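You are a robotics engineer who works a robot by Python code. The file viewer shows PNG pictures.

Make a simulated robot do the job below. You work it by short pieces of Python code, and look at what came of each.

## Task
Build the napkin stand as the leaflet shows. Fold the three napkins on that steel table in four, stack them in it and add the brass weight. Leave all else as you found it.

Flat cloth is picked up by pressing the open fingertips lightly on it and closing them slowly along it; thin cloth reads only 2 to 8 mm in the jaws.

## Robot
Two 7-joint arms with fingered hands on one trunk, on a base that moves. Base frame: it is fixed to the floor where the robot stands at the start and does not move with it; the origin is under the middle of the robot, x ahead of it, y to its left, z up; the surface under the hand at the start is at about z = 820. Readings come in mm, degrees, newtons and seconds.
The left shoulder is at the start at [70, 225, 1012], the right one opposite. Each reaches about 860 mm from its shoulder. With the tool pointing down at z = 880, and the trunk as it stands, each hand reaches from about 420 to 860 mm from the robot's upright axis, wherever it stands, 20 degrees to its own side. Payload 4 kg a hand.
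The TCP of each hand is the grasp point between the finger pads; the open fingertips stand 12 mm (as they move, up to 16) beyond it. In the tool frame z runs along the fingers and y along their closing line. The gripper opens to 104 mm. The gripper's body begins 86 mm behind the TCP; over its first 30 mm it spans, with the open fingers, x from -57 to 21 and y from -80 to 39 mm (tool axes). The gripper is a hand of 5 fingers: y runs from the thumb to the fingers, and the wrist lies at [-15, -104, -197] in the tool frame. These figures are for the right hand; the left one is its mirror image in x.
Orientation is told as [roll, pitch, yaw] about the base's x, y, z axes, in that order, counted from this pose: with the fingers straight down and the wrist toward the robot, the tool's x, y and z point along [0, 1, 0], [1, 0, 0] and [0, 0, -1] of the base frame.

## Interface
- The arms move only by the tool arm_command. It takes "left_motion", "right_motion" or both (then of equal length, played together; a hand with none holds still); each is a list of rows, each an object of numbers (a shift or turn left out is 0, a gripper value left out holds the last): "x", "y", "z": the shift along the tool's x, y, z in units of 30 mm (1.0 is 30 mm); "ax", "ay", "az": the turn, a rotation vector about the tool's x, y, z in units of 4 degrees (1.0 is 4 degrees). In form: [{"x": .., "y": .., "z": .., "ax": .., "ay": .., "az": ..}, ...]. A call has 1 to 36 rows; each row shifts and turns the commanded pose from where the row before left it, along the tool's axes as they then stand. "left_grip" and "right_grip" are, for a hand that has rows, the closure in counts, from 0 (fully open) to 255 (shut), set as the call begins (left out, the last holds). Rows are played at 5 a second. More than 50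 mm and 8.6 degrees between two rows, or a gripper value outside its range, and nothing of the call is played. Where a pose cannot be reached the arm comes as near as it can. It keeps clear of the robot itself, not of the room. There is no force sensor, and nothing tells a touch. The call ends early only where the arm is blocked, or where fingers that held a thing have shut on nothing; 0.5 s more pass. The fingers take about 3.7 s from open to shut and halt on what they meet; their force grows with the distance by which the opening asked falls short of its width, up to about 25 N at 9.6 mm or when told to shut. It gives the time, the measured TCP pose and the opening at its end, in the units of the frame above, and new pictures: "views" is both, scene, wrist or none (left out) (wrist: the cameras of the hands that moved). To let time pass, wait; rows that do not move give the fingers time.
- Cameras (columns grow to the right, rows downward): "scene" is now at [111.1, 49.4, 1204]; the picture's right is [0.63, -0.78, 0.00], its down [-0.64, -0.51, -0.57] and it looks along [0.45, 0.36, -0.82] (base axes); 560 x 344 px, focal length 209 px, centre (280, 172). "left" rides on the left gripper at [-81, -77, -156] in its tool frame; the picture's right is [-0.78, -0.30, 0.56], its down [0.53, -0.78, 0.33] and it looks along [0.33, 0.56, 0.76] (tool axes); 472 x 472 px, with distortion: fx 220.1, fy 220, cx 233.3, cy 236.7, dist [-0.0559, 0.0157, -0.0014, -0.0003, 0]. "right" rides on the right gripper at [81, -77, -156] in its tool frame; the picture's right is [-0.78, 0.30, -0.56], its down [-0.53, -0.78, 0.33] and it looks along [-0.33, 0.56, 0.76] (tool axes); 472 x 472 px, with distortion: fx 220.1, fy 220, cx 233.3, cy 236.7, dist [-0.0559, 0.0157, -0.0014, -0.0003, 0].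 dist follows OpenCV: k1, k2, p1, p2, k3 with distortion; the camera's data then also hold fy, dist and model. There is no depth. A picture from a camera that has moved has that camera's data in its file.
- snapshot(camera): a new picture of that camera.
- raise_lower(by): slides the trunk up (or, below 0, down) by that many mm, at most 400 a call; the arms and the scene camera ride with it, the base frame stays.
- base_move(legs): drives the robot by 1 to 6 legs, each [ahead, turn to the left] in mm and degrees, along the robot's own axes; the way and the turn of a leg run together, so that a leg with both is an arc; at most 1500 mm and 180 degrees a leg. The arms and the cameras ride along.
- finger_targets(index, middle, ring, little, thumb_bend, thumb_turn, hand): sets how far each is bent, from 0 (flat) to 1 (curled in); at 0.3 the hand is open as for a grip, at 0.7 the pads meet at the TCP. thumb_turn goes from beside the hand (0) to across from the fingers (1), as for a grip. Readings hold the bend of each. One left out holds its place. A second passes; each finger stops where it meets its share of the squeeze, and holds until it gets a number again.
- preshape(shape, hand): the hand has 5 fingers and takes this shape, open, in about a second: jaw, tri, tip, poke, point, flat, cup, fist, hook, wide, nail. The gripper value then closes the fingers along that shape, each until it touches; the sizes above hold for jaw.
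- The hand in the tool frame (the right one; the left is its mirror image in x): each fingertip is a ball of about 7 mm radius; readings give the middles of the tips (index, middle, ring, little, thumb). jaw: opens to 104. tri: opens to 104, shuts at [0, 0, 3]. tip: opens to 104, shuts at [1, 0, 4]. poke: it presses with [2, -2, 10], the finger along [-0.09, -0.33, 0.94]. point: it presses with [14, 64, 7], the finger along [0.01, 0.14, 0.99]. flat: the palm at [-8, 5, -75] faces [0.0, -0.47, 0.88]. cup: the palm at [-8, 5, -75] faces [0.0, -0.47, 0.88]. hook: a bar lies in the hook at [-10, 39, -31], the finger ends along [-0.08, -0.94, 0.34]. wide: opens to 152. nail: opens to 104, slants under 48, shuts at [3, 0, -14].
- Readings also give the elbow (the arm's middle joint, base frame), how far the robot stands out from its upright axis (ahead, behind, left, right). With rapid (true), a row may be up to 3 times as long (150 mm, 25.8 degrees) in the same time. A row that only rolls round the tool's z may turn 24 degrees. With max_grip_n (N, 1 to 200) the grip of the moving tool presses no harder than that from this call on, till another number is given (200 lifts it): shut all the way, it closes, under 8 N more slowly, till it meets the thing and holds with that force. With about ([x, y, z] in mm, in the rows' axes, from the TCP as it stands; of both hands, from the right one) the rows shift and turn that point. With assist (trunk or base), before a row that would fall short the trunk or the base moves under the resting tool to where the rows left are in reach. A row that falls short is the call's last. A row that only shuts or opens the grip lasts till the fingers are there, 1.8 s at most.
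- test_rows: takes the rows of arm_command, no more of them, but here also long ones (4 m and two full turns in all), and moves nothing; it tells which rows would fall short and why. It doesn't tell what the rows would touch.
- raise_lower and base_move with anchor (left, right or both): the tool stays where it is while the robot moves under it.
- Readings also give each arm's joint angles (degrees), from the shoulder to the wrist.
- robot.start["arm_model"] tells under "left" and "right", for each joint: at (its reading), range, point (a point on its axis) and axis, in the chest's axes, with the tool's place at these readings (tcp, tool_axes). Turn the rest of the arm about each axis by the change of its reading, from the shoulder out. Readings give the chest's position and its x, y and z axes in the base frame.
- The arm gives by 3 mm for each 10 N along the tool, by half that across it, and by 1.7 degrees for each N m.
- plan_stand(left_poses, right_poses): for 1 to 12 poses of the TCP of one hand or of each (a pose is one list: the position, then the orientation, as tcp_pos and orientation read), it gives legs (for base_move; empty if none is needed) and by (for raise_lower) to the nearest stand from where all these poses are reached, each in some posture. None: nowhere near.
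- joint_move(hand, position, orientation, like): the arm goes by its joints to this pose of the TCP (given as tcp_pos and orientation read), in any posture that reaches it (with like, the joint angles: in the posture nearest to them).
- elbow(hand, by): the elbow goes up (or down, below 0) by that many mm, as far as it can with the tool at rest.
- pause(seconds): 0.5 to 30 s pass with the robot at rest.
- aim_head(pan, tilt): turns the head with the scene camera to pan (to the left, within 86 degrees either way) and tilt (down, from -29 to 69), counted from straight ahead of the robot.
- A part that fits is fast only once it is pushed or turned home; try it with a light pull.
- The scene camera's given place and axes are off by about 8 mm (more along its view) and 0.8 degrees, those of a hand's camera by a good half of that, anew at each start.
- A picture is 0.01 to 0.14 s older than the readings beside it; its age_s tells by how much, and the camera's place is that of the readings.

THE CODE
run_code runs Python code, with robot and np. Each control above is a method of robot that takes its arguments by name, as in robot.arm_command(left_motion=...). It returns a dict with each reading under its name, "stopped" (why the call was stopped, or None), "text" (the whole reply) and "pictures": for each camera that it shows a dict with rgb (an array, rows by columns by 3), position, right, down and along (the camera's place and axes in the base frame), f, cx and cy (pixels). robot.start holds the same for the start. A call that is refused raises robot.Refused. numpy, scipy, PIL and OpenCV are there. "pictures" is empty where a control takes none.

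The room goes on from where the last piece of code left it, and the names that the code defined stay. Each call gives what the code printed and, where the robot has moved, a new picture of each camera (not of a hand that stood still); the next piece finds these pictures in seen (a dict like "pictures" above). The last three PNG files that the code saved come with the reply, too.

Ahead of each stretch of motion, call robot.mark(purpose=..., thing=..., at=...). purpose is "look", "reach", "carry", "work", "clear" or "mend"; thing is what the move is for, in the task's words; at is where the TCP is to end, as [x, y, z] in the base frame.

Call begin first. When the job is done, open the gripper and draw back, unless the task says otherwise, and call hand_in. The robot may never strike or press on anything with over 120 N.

Request:
begin()

```text
The code runs in /workdir/runs/start0.
clock: 0.0
left_tcp_pos: [400.8, 460.4, 1005.2]
left_orientation: [0.3, 0.0, -0.1]
left_gripper_width: 103.7
left_shape: jaw
left_bend: [0.3, 0.3, 0.3, 0.3, 0.3, 0.97]
left_fingertips: [[-6.4, 58.1, 2.4], [10.7, 59.3, 4.2], [27.5, 59.8, 0.0], [43.9, 56.9, -19.6], [-1.0, -59.2, 2.8]]
left_joint angles: [6.8, 82.9, 37.9, 113.0, 87.1, -99.3, 18.6]
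left_elbow: [89.0, 554.0, 986.0]
right_tcp_pos: [507.9, 36.9, 1052.4]
right_orientation: [0.0, 0.0, 0.0]
right_gripper_width: 103.7
right_shape: jaw
right_bend: [0.3, 0.3, 0.3, 0.3, 0.3, 0.97]
right_fingertips: [[5.4, 58.9, 2.9], [-11.4, 58.2, 4.2], [-28.5, 59.1, -0.3], [-43.2, 57.5, -19.4], [0.2, -59.6, 1.2]]
right_joint angles: [118.4, 12.1, -81.2, 90.8, -98.4, 97.1, -102.4]
right_elbow: [356.0, -275.0, 1170.0]
trunk travel left (down, up): [-507.0, 433.0]
robot x, y, heading: [-2.5, -2.0, 0.1]
stands out: [580.0, 270.0, 620.0, 340.0]
chest position: [0.2, 0.2, 1011.9]
chest axes: [[1.0, 0.0, -0.0002], [0.0, 1.0, -0.0002], [0.0002, 0.0002, 1.0]]
head pan, tilt: [38.9, 54.9]
at 0 s; pictures: scene, right, left
```

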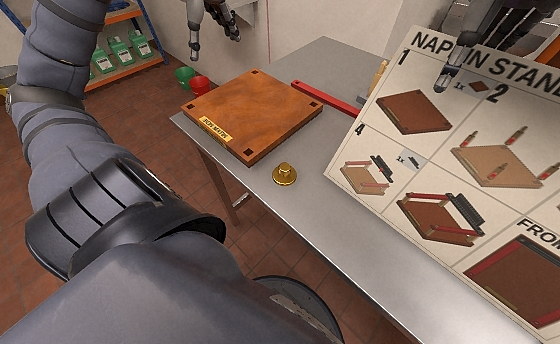

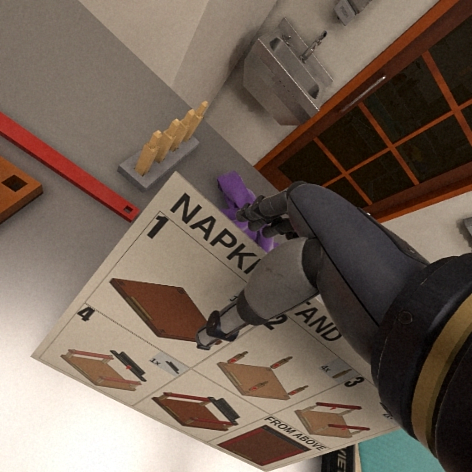

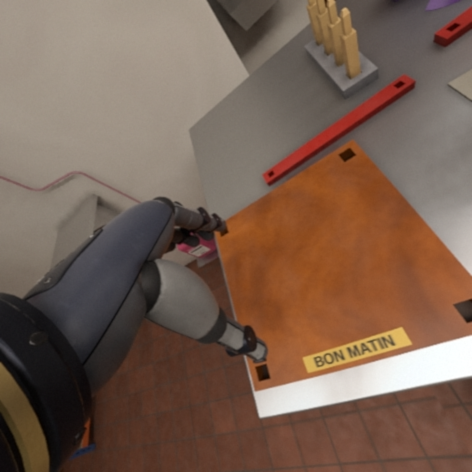

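```python
from PIL import Image
import cv2, json
print(robot.start.keys())
for k,v in robot.start.items():
    if k not in ('pictures','text'): print(k, v)
for c,p in robot.start['pictures'].items():
    print(c, {k:v for k,v in p.items() if k!='rgb'})
def save(p,name,s=3,crop=None):
    im=p['rgb'] if isinstance(p,dict) else p
    if crop: im=im[crop[1]:crop[3],crop[0]:crop[2]]
    im=cv2.resize(im,None,fx=s,fy=s,interpolation=cv2.INTER_CUBIC)
    Image.fromarray(im).save(name)
P0=robot.start['pictures']
save(P0['scene'],'a.png',3); save(P0['right'],'b.png',3); save(P0['left'],'c.png',3)
```

```text
dict_keys(['stopped', 'text', 'clock', 'left_tcp_pos', 'left_orientation', 'left_gripper_width', 'left_shape', 'left_bend', 'left_fingertips', 'left_joint angles', 'left_elbow', 'right_tcp_pos', 'right_orientation', 'right_gripper_width', 'right_shape', 'right_bend', 'right_fingertips', 'right_joint angles', 'right_elbow', 'trunk travel left (down, up)', 'robot x, y, heading', 'stands out', 'chest position', 'chest axes', 'head pan, tilt', 'pictures', 'arm_model'])
stopped None
clock 0.0
left_tcp_pos [400.8, 460.4, 1005.2]
left_orientation [0.3, 0.0, -0.1]
left_gripper_width 103.7
left_shape jaw
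left_bend [0.3, 0.3, 0.3, 0.3, 0.3, 0.97]
left_fingertips [[-6.4, 58.1, 2.4], [10.7, 59.3, 4.2], [27.5, 59.8, 0.0], [43.9, 56.9, -19.6], [-1.0, -59.2, 2.8]]
left_joint angles [6.8, 82.9, 37.9, 113.0, 87.1, -99.3, 18.6]
left_elbow [89.0, 554.0, 986.0]
right_tcp_pos [507.9, 36.9, 1052.4]
right_orientation [0.0, 0.0, 0.0]
right_gripper_width 103.7
right_shape jaw
right_bend [0.3, 0.3, 0.3, 0.3, 0.3, 0.97]
right_fingertips [[5.4, 58.9, 2.9], [-11.4, 58.2, 4.2], [-28.5, 59.1, -0.3], [-43.2, 57.5, -19.4], [0.2, -59.6, 1.2]]
right_joint angles [118.4, 12.1, -81.2, 90.8, -98.4, 97.1, -102.4]
right_elbow [356.0, -275.0, 1170.0]
trunk travel left (down, up) [-507.0, 433.0]
robot x, y, heading [-2.5, -2.0, 0.1]
stands out [580.0, 270.0, 620.0, 340.0]
chest position [0.2, 0.2, 1011.9]
chest axes [[1.0, 0.0, -0.0002], [0.0, 1.0, -0.0002], [0.0002, 0.0002, 1.0]]
head pan, tilt [38.9, 54.9]
arm_model {'left': {'at': [6.77, 82.92, 37.88, 113.01, 87.06, -99.33, 18.55], 'range': [[-66.0, 170.0], [-23.0, 147.0], [-147.0, 147.0], [2.0, 144.0], [-164.0, 164.0], [-115.0, 115.0], [-172.0, 172.0]], 'point': [[69.8, 154.8, 0.1], [69.8, 224.8, 0.1], [71.2, 323.0, -12.0], [88.8, 553.8, -26.2], [159.1, 541.0, 45.5], [296.0, 473.9, 191.1], [329.0, 474.1, 147.2]], 'axis': [[0.0, -1.0, -0.0002], [0.993, 0.0, 0.1182], [-0.0146, -0.9924, 0.1221], [0.7023, -0.0971, -0.7052], [-0.6494, 0.3185, -0.6906], [-0.2552, -0.9467, -0.1967], [-0.6016, -0.0038, 0.7988]], 'slides': [False, False, False, False, False, False, False], 'tcp': [400.3, 459.9, -6.3], 'tool_axes': [[0.0011, 1.0, 0.0055], [1.0, -0.0011, -0.0003], [-0.0003, 0.0055, -1.0]]}, 'right': {'at': [118.41, 12.11, -81.16, 90.84, -98.36, 97.08, -102.39], 'range': [[-66.0, 170.0], [-23.0, 147.0], [-147.0, 147.0], [2.0, 144.0], [-164.0, 164.0], [-115.0, 115.0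], [-172.0, 172.0]], 'point': [[69.8, -155.2, 0.0], [69.8, -225.2, 0.0], [154.9, -246.0, 46.1], [355.7, -275.2, 158.3], [382.5, -183.0, 190.2], [402.9, 21.3, 238.1], [436.0, 21.3, 194.2]], 'axis': [[0.0, -1.0, -0.0002], [0.4759, 0.0002, -0.8795], [0.8599, -0.2099, 0.4653], [-0.4986, -0.1505, 0.8537], [0.0966, 0.969, 0.2273], [-0.7798, 0.2155, -0.5878], [0.6019, 0.0, -0.7986]], 'slides': [False, False, False, False, False, False, False], 'tcp': [507.4, 36.4, 40.9], 'tool_axes': [[0.0008, 1.0, 0.0006], [1.0, -0.0008, 0.0001], [0.0001, 0.0006, -1.0]]}}
scene {'position': array([ 111.1,   49.4, 1204. ]), 'right': array([ 0.6279, -0.7783,  0.    ]), 'down': array([-0.6373, -0.5141, -0.5741]), 'along': array([ 0.4468,  0.3604, -0.8188]), 'f': 209.1, 'cx': 280.0, 'cy': 172.0, 'age_s': 0.026}
right {'position': array([ 430. ,  119.2, 1207.8]), 'right': array([ 0.2955, -0.7755,  0.5578]), 'down': array([-0.7771, -0.5348, -0.332 ]), 'along': array([ 0.5558, -0.3354, -0.7607]), 'f': 220.1, 'cx': 233.3, 'cy': 236.7, 'fy': 220.0, 'dist': array([-0.0559,  0.0157, -0.0014, -0.0003,  0.    ]), 'model': 'radial', 'age_s': 0.045}
left {'position': array([ 323. ,  379. , 1159.1]), 'right': array([-0.2968, -0.7738, -0.5596]), 'down': array([-0.7764,  0.5367, -0.3303]), 'along': array([ 0.556 ,  0.3365, -0.7601]), 'f': 220.1, 'cx': 233.3, 'cy': 236.7, 'fy': 220.0, 'dist': array([-0.0559,  0.0157, -0.0014, -0.0003,  0.    ]), 'model': 'radial', 'age_s': 0.018}
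at 0 s; pictures: a.png, b.png, c.png
```

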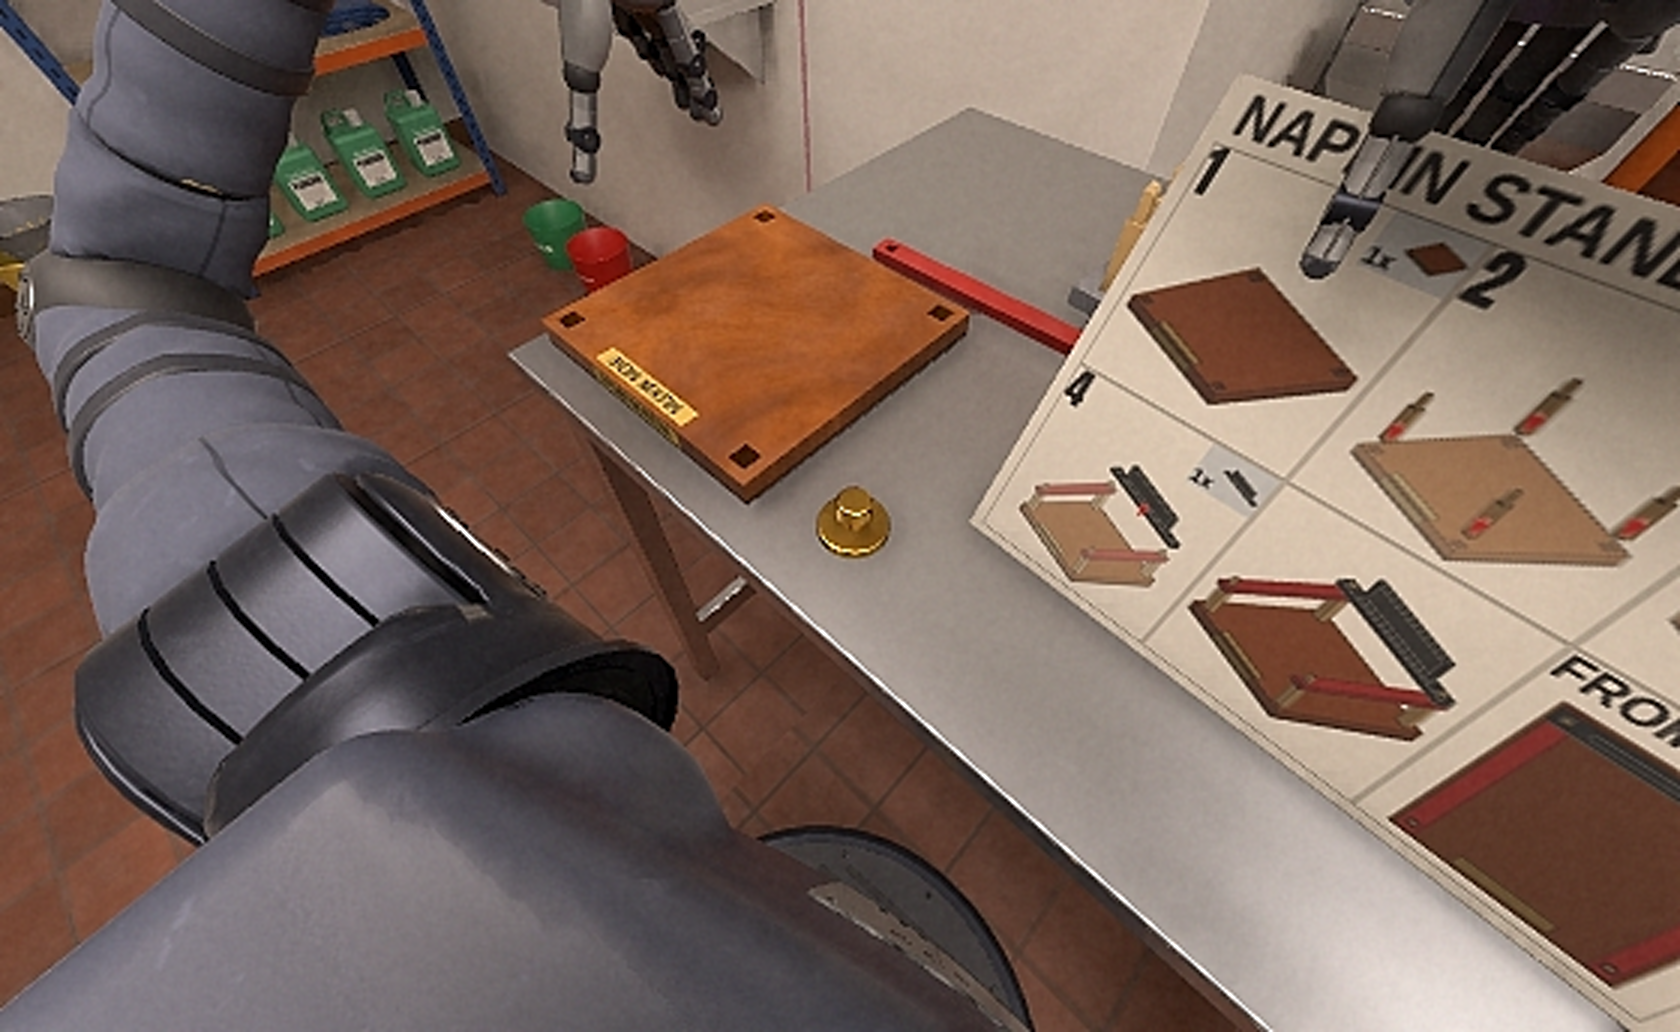

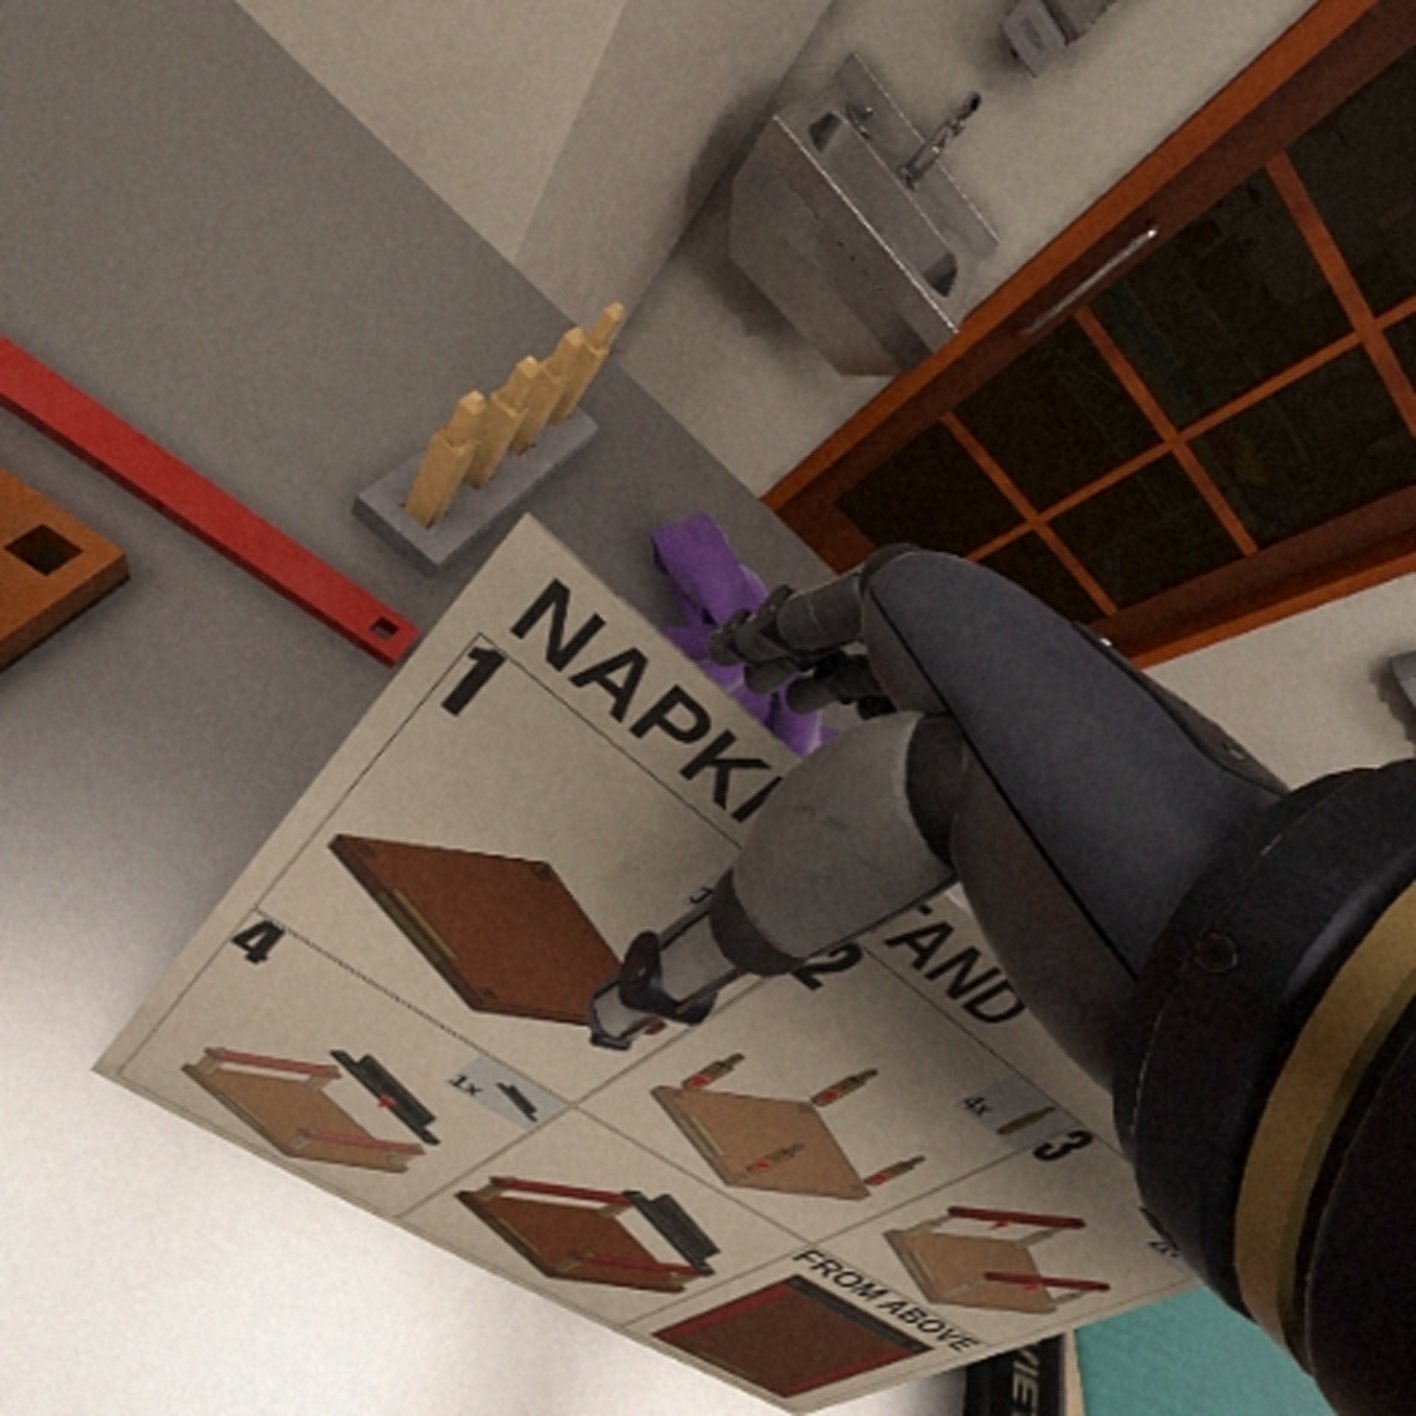

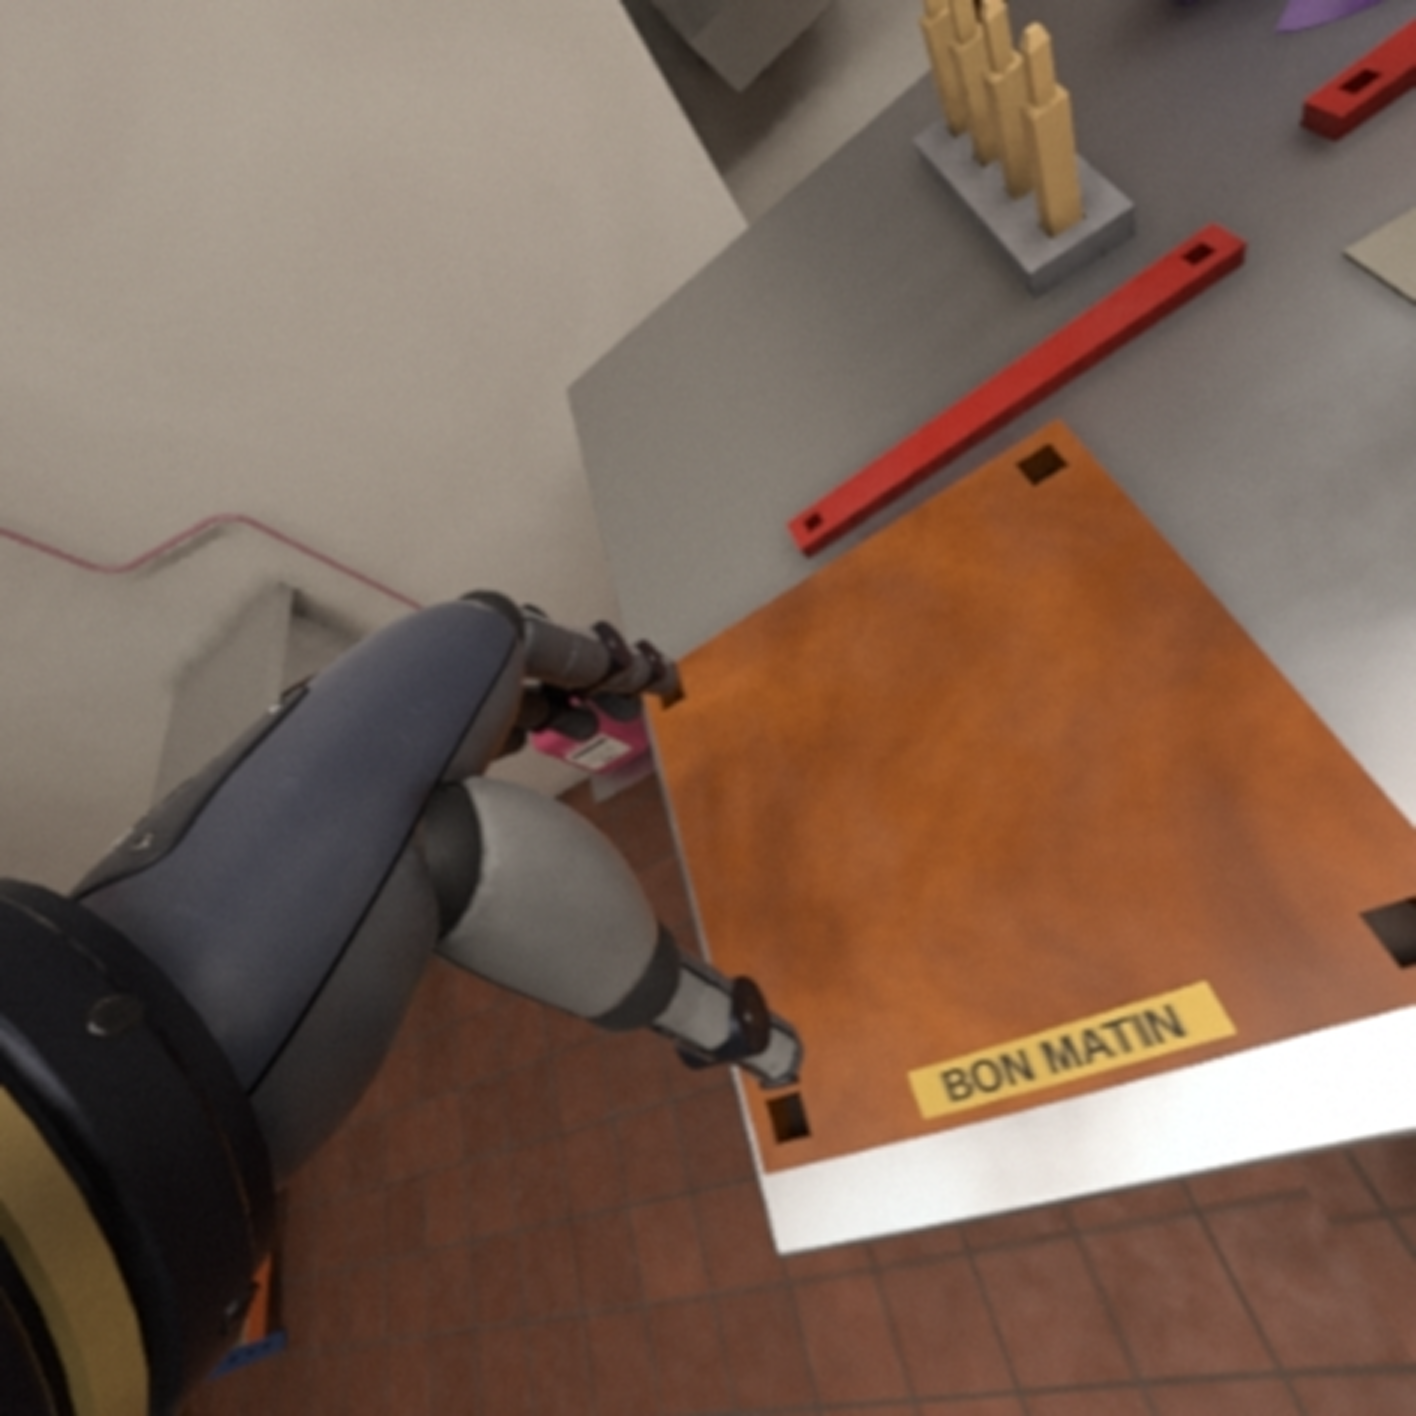

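```python
robot.mark(purpose="look", thing="leaflet", at=[507.9,36.9,1052.4])
r1=robot.aim_head(pan=-5, tilt=40)
H1=r1['pictures']['scene']; save(H1,'a.png',3)
robot.mark(purpose="look", thing="napkins", at=[507.9,36.9,1052.4])
r2=robot.aim_head(pan=-48, tilt=38)
H2=r2['pictures']['scene']; save(H2,'b.png',3)
print(r2['text'])
```

```text
clock: 3.0
left_tcp_pos: [400.7, 460.3, 1005.2]
left_orientation: [0.3, 0.0, -0.1]
left_gripper_width: 103.7
left_shape: jaw
left_bend: [0.3, 0.3, 0.3, 0.3, 0.3, 0.97]
left_fingertips: [[-6.4, 58.1, 2.4], [10.7, 59.3, 4.2], [27.5, 59.8, 0.0], [43.9, 56.9, -19.6], [-1.0, -59.2, 2.8]]
left_joint angles: [6.8, 82.9, 37.9, 113.0, 87.1, -99.3, 18.6]
left_elbow: [89.0, 554.0, 986.0]
right_tcp_pos: [507.7, 36.8, 1052.5]
right_orientation: [0.0, 0.0, 0.0]
right_gripper_width: 103.7
right_shape: jaw
right_bend: [0.3, 0.3, 0.3, 0.3, 0.3, 0.97]
right_fingertips: [[5.4, 58.9, 2.9], [-11.4, 58.2, 4.2], [-28.5, 59.1, -0.3], [-43.2, 57.5, -19.4], [0.2, -59.6, 1.2]]
right_joint angles: [118.4, 12.1, -81.2, 90.8, -98.4, 97.1, -102.4]
right_elbow: [356.0, -275.0, 1170.0]
trunk travel left (down, up): [-507.0, 433.0]
robot x, y, heading: [-2.5, -2.0, 0.1]
stands out: [580.0, 270.0, 620.0, 340.0]
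chest position: [0.1, 0.2, 1011.9]
chest axes: [[1.0, 0.0, -0.0001], [0.0, 1.0, -0.0002], [0.0001, 0.0002, 1.0]]
head pan, tilt: [-47.9, 38.0]
at 3 s; pictures: scene, a.png, b.png
```

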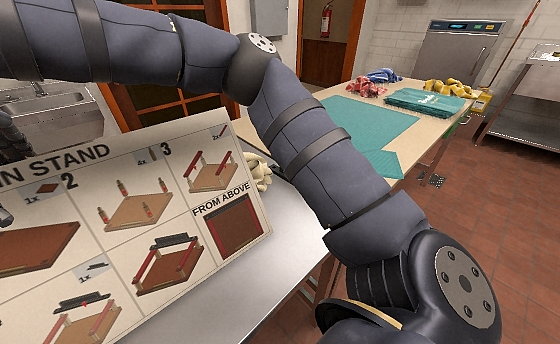

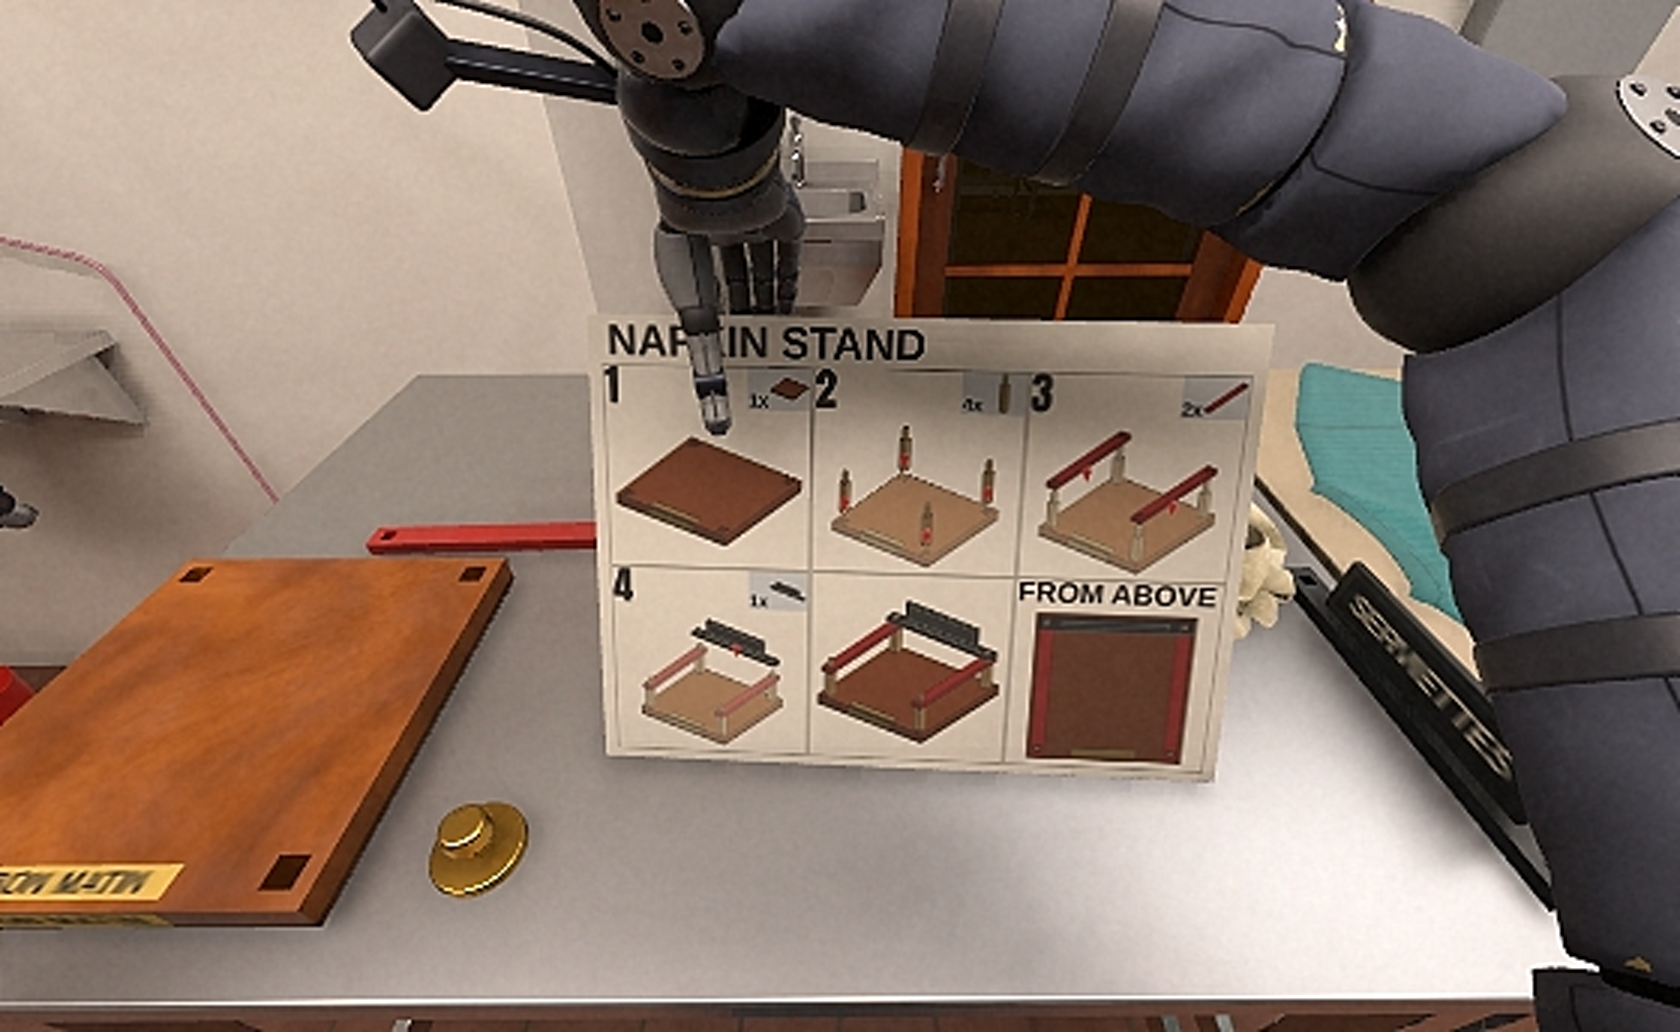

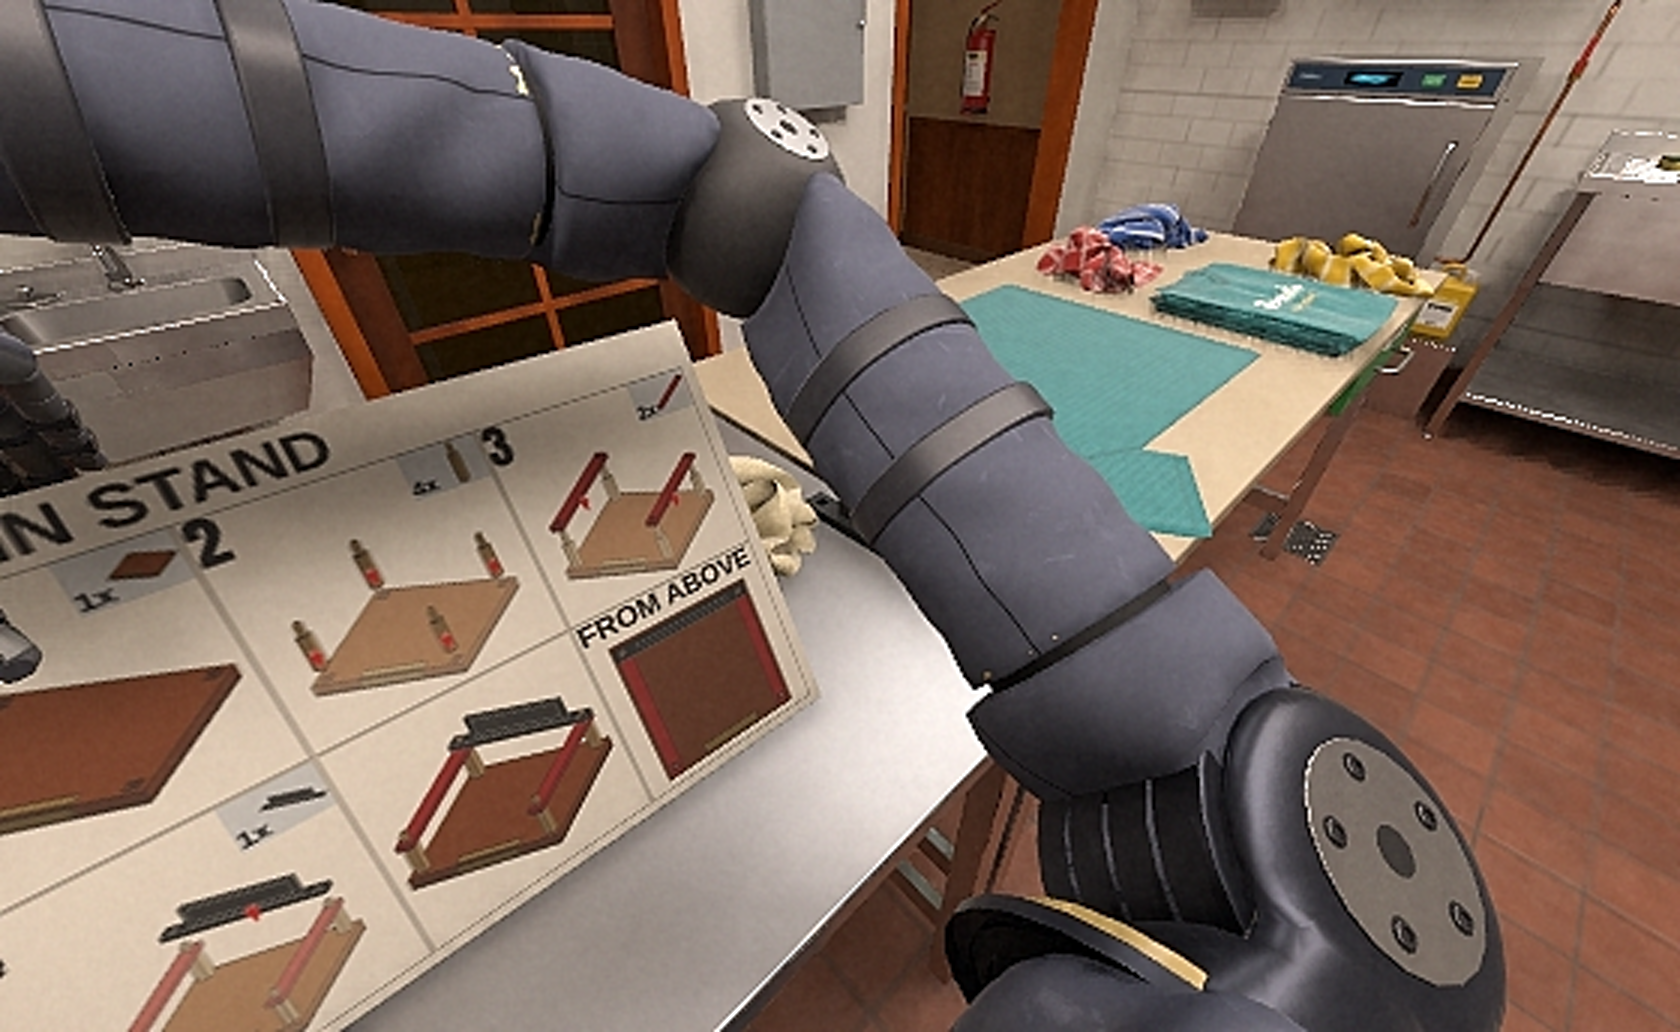

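```python
save(H1,'a.png',7,crop=(190,100,430,265))
save(H2,'b.png',6,crop=(300,40,560,180))
save(P0['scene'],'c.png',6,crop=(320,80,560,344))
```

```text
at 3 s; pictures: a.png, b.png, c.png
```

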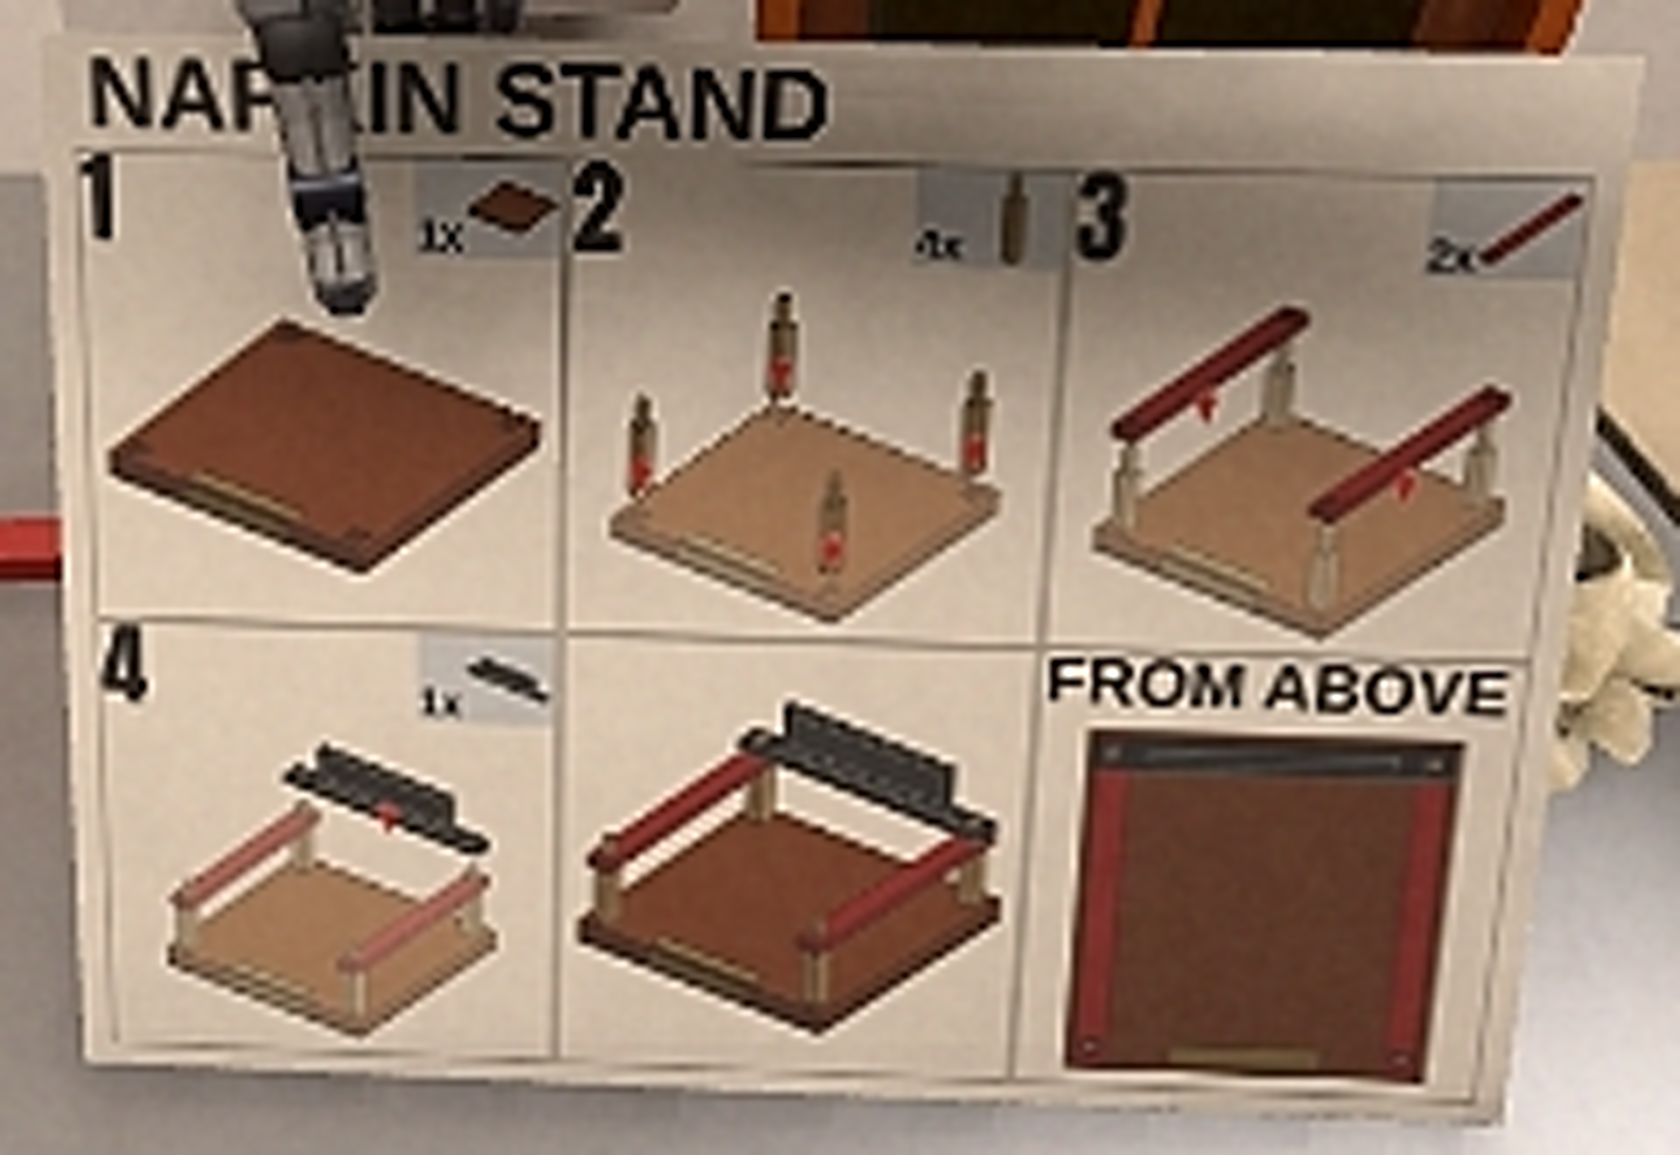

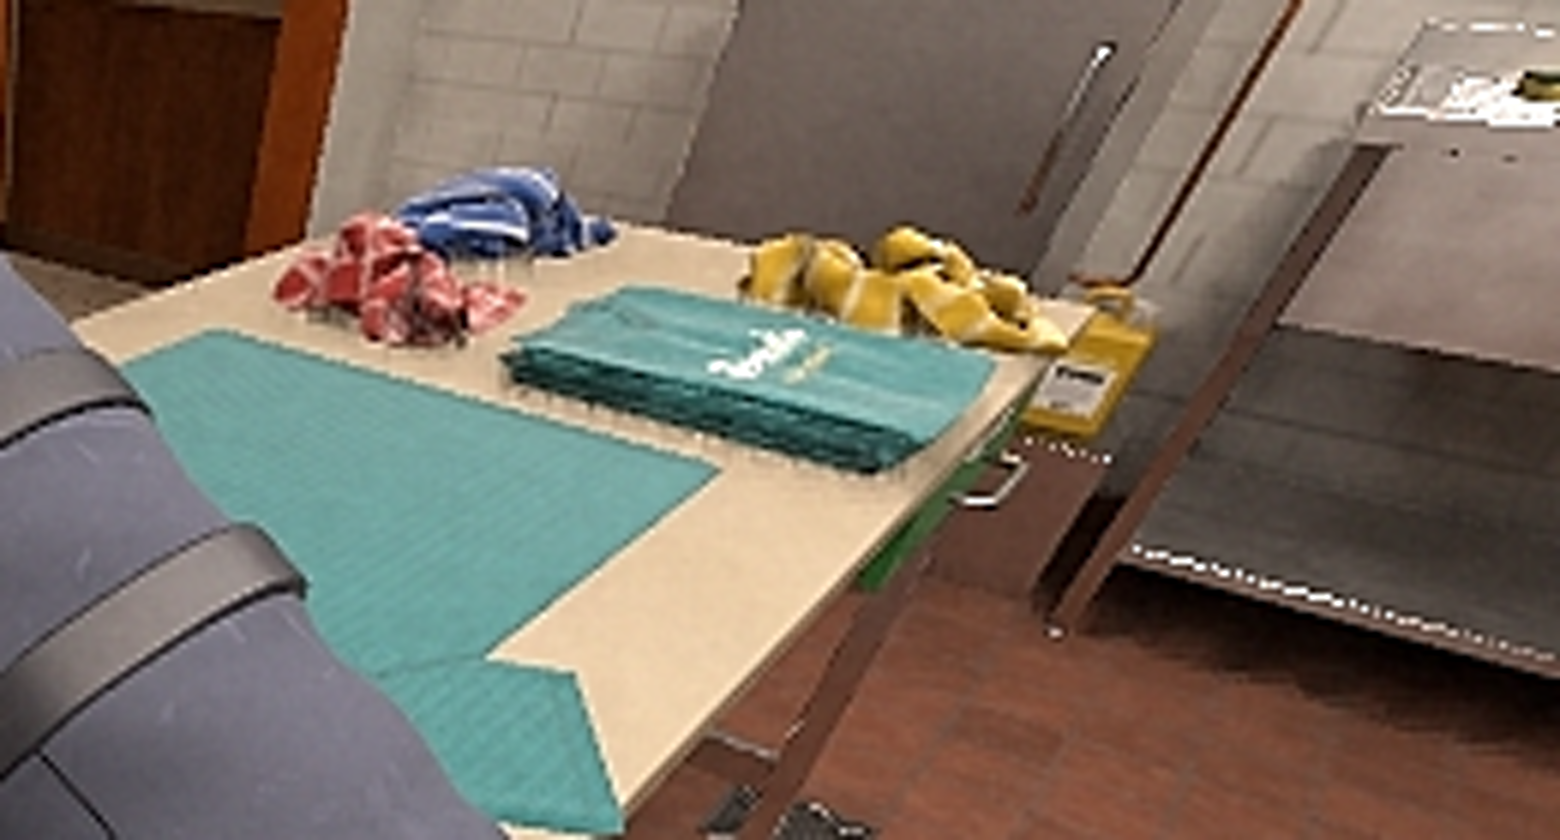

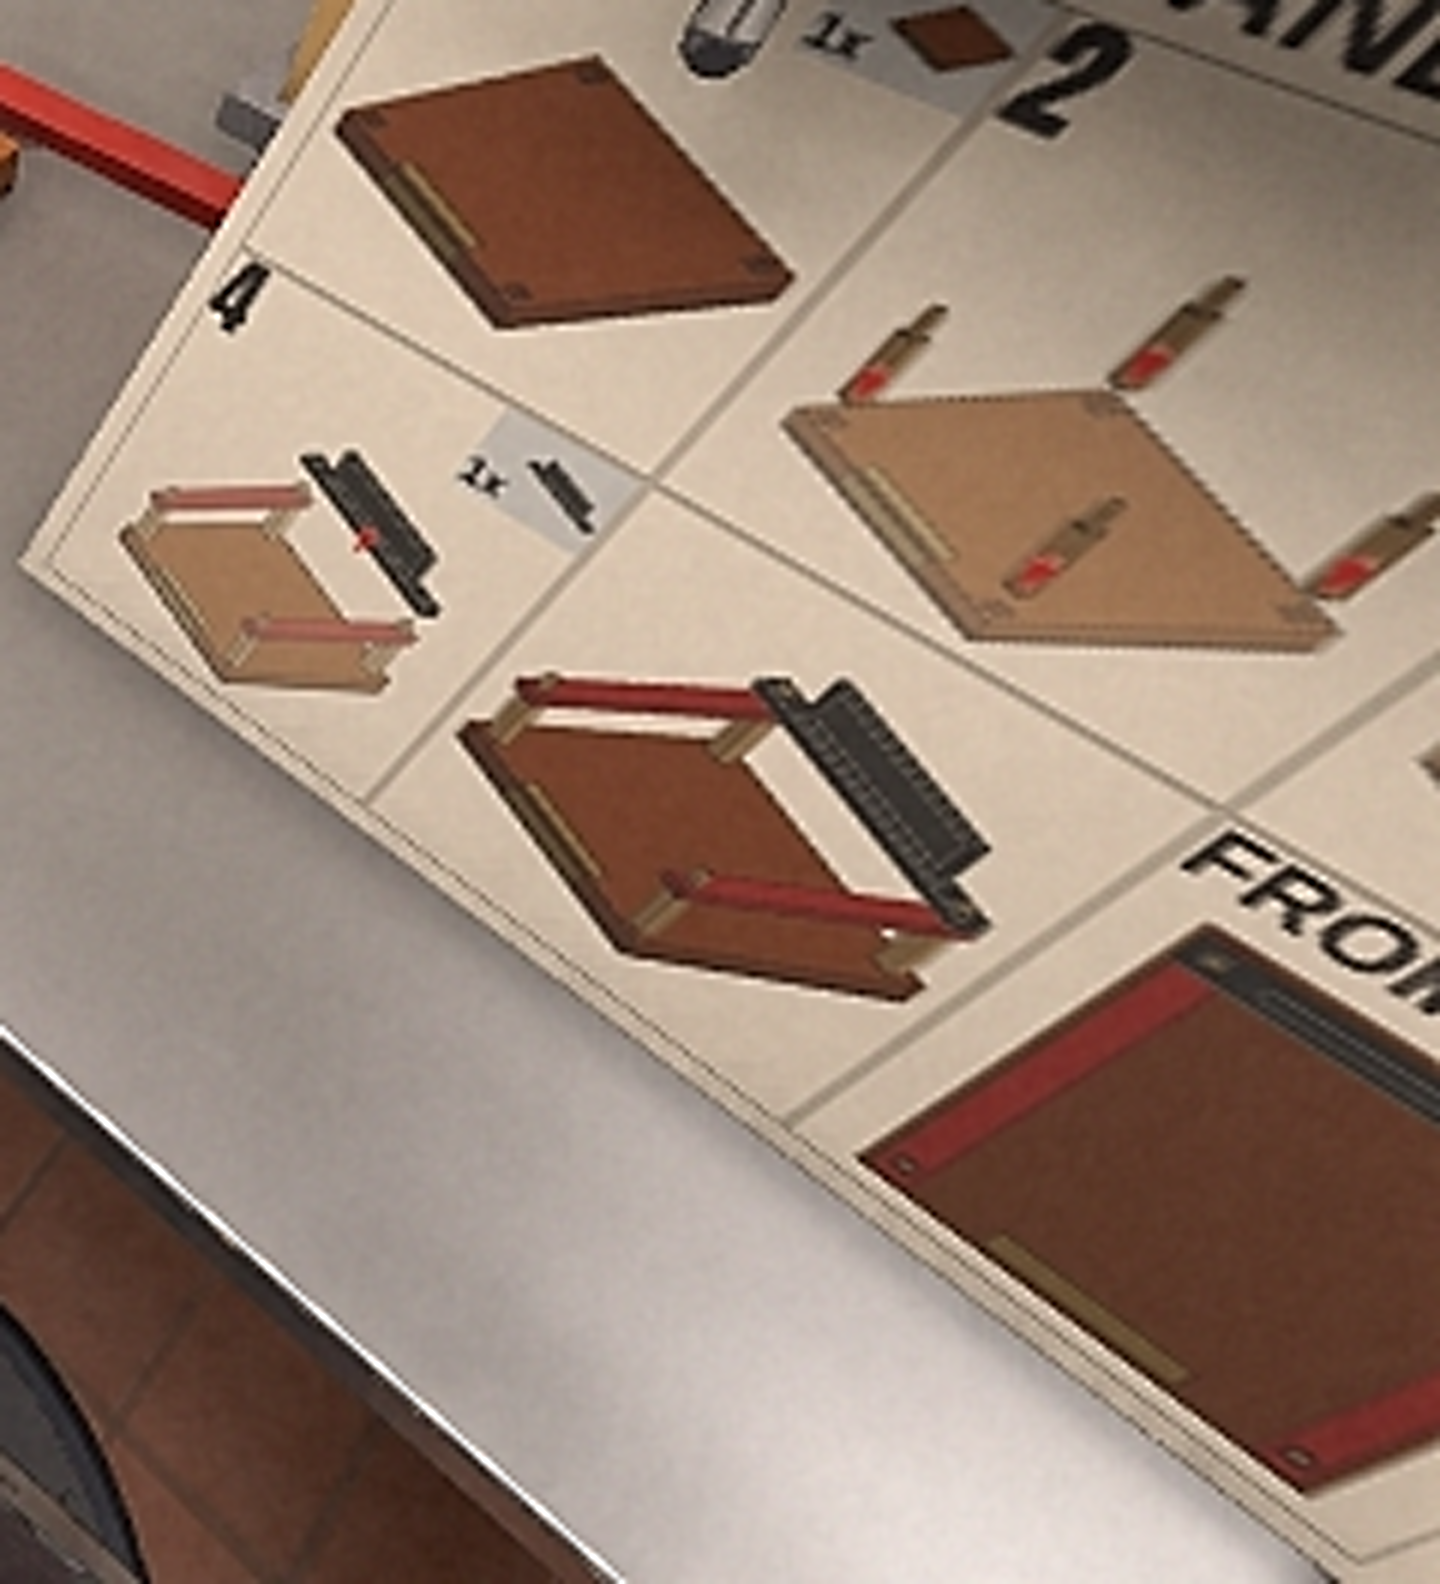

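```python
robot.mark(purpose="look", thing="parts and napkins", at=[507.9,36.9,1452.4])
r=robot.raise_lower(by=400)
print(r['text'])
H3=robot.snapshot(camera='scene')['pictures']['scene']; save(H3,'a.png',3)
R3=robot.snapshot(camera='right')['pictures']['right']; save(R3,'b.png',3)
L3=robot.snapshot(camera='left')['pictures']['left']; save(L3,'c.png',3)
```

```text
clock: 8.5
left_tcp_pos: [400.7, 460.6, 1404.6]
left_orientation: [0.3, 0.1, -0.1]
left_gripper_width: 103.7
left_shape: jaw
left_bend: [0.3, 0.3, 0.3, 0.3, 0.3, 0.97]
left_fingertips: [[-6.4, 58.1, 2.4], [10.7, 59.3, 4.2], [27.5, 59.8, 0.0], [43.9, 56.9, -19.6], [-1.0, -59.2, 2.8]]
left_joint angles: [6.7, 83.1, 38.0, 112.9, 87.3, -99.3, 18.5]
left_elbow: [89.0, 554.0, 1385.0]
right_tcp_pos: [508.0, 37.3, 1451.7]
right_orientation: [0.0, 0.0, 0.0]
right_gripper_width: 103.7
right_shape: jaw
right_bend: [0.3, 0.3, 0.3, 0.3, 0.3, 0.97]
right_fingertips: [[5.4, 58.9, 2.9], [-11.4, 58.2, 4.2], [-28.5, 59.1, -0.3], [-43.2, 57.5, -19.4], [0.2, -59.6, 1.2]]
right_joint angles: [118.5, 12.0, -81.2, 90.6, -98.2, 97.1, -102.5]
right_elbow: [356.0, -274.0, 1569.0]
trunk travel left (down, up): [-907.0, 33.0]
robot x, y, heading: [-2.5, -2.0, 0.1]
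stands out: [580.0, 270.0, 620.0, 340.0]
chest position: [0.3, 0.4, 1410.3]
chest axes: [[1.0, 0.0, -0.0002], [0.0, 1.0, -0.0002], [0.0002, 0.0002, 1.0]]
head pan, tilt: [-48.0, 38.0]
at 8 s; pictures: scene, right, left, a.png, b.png, c.png
```

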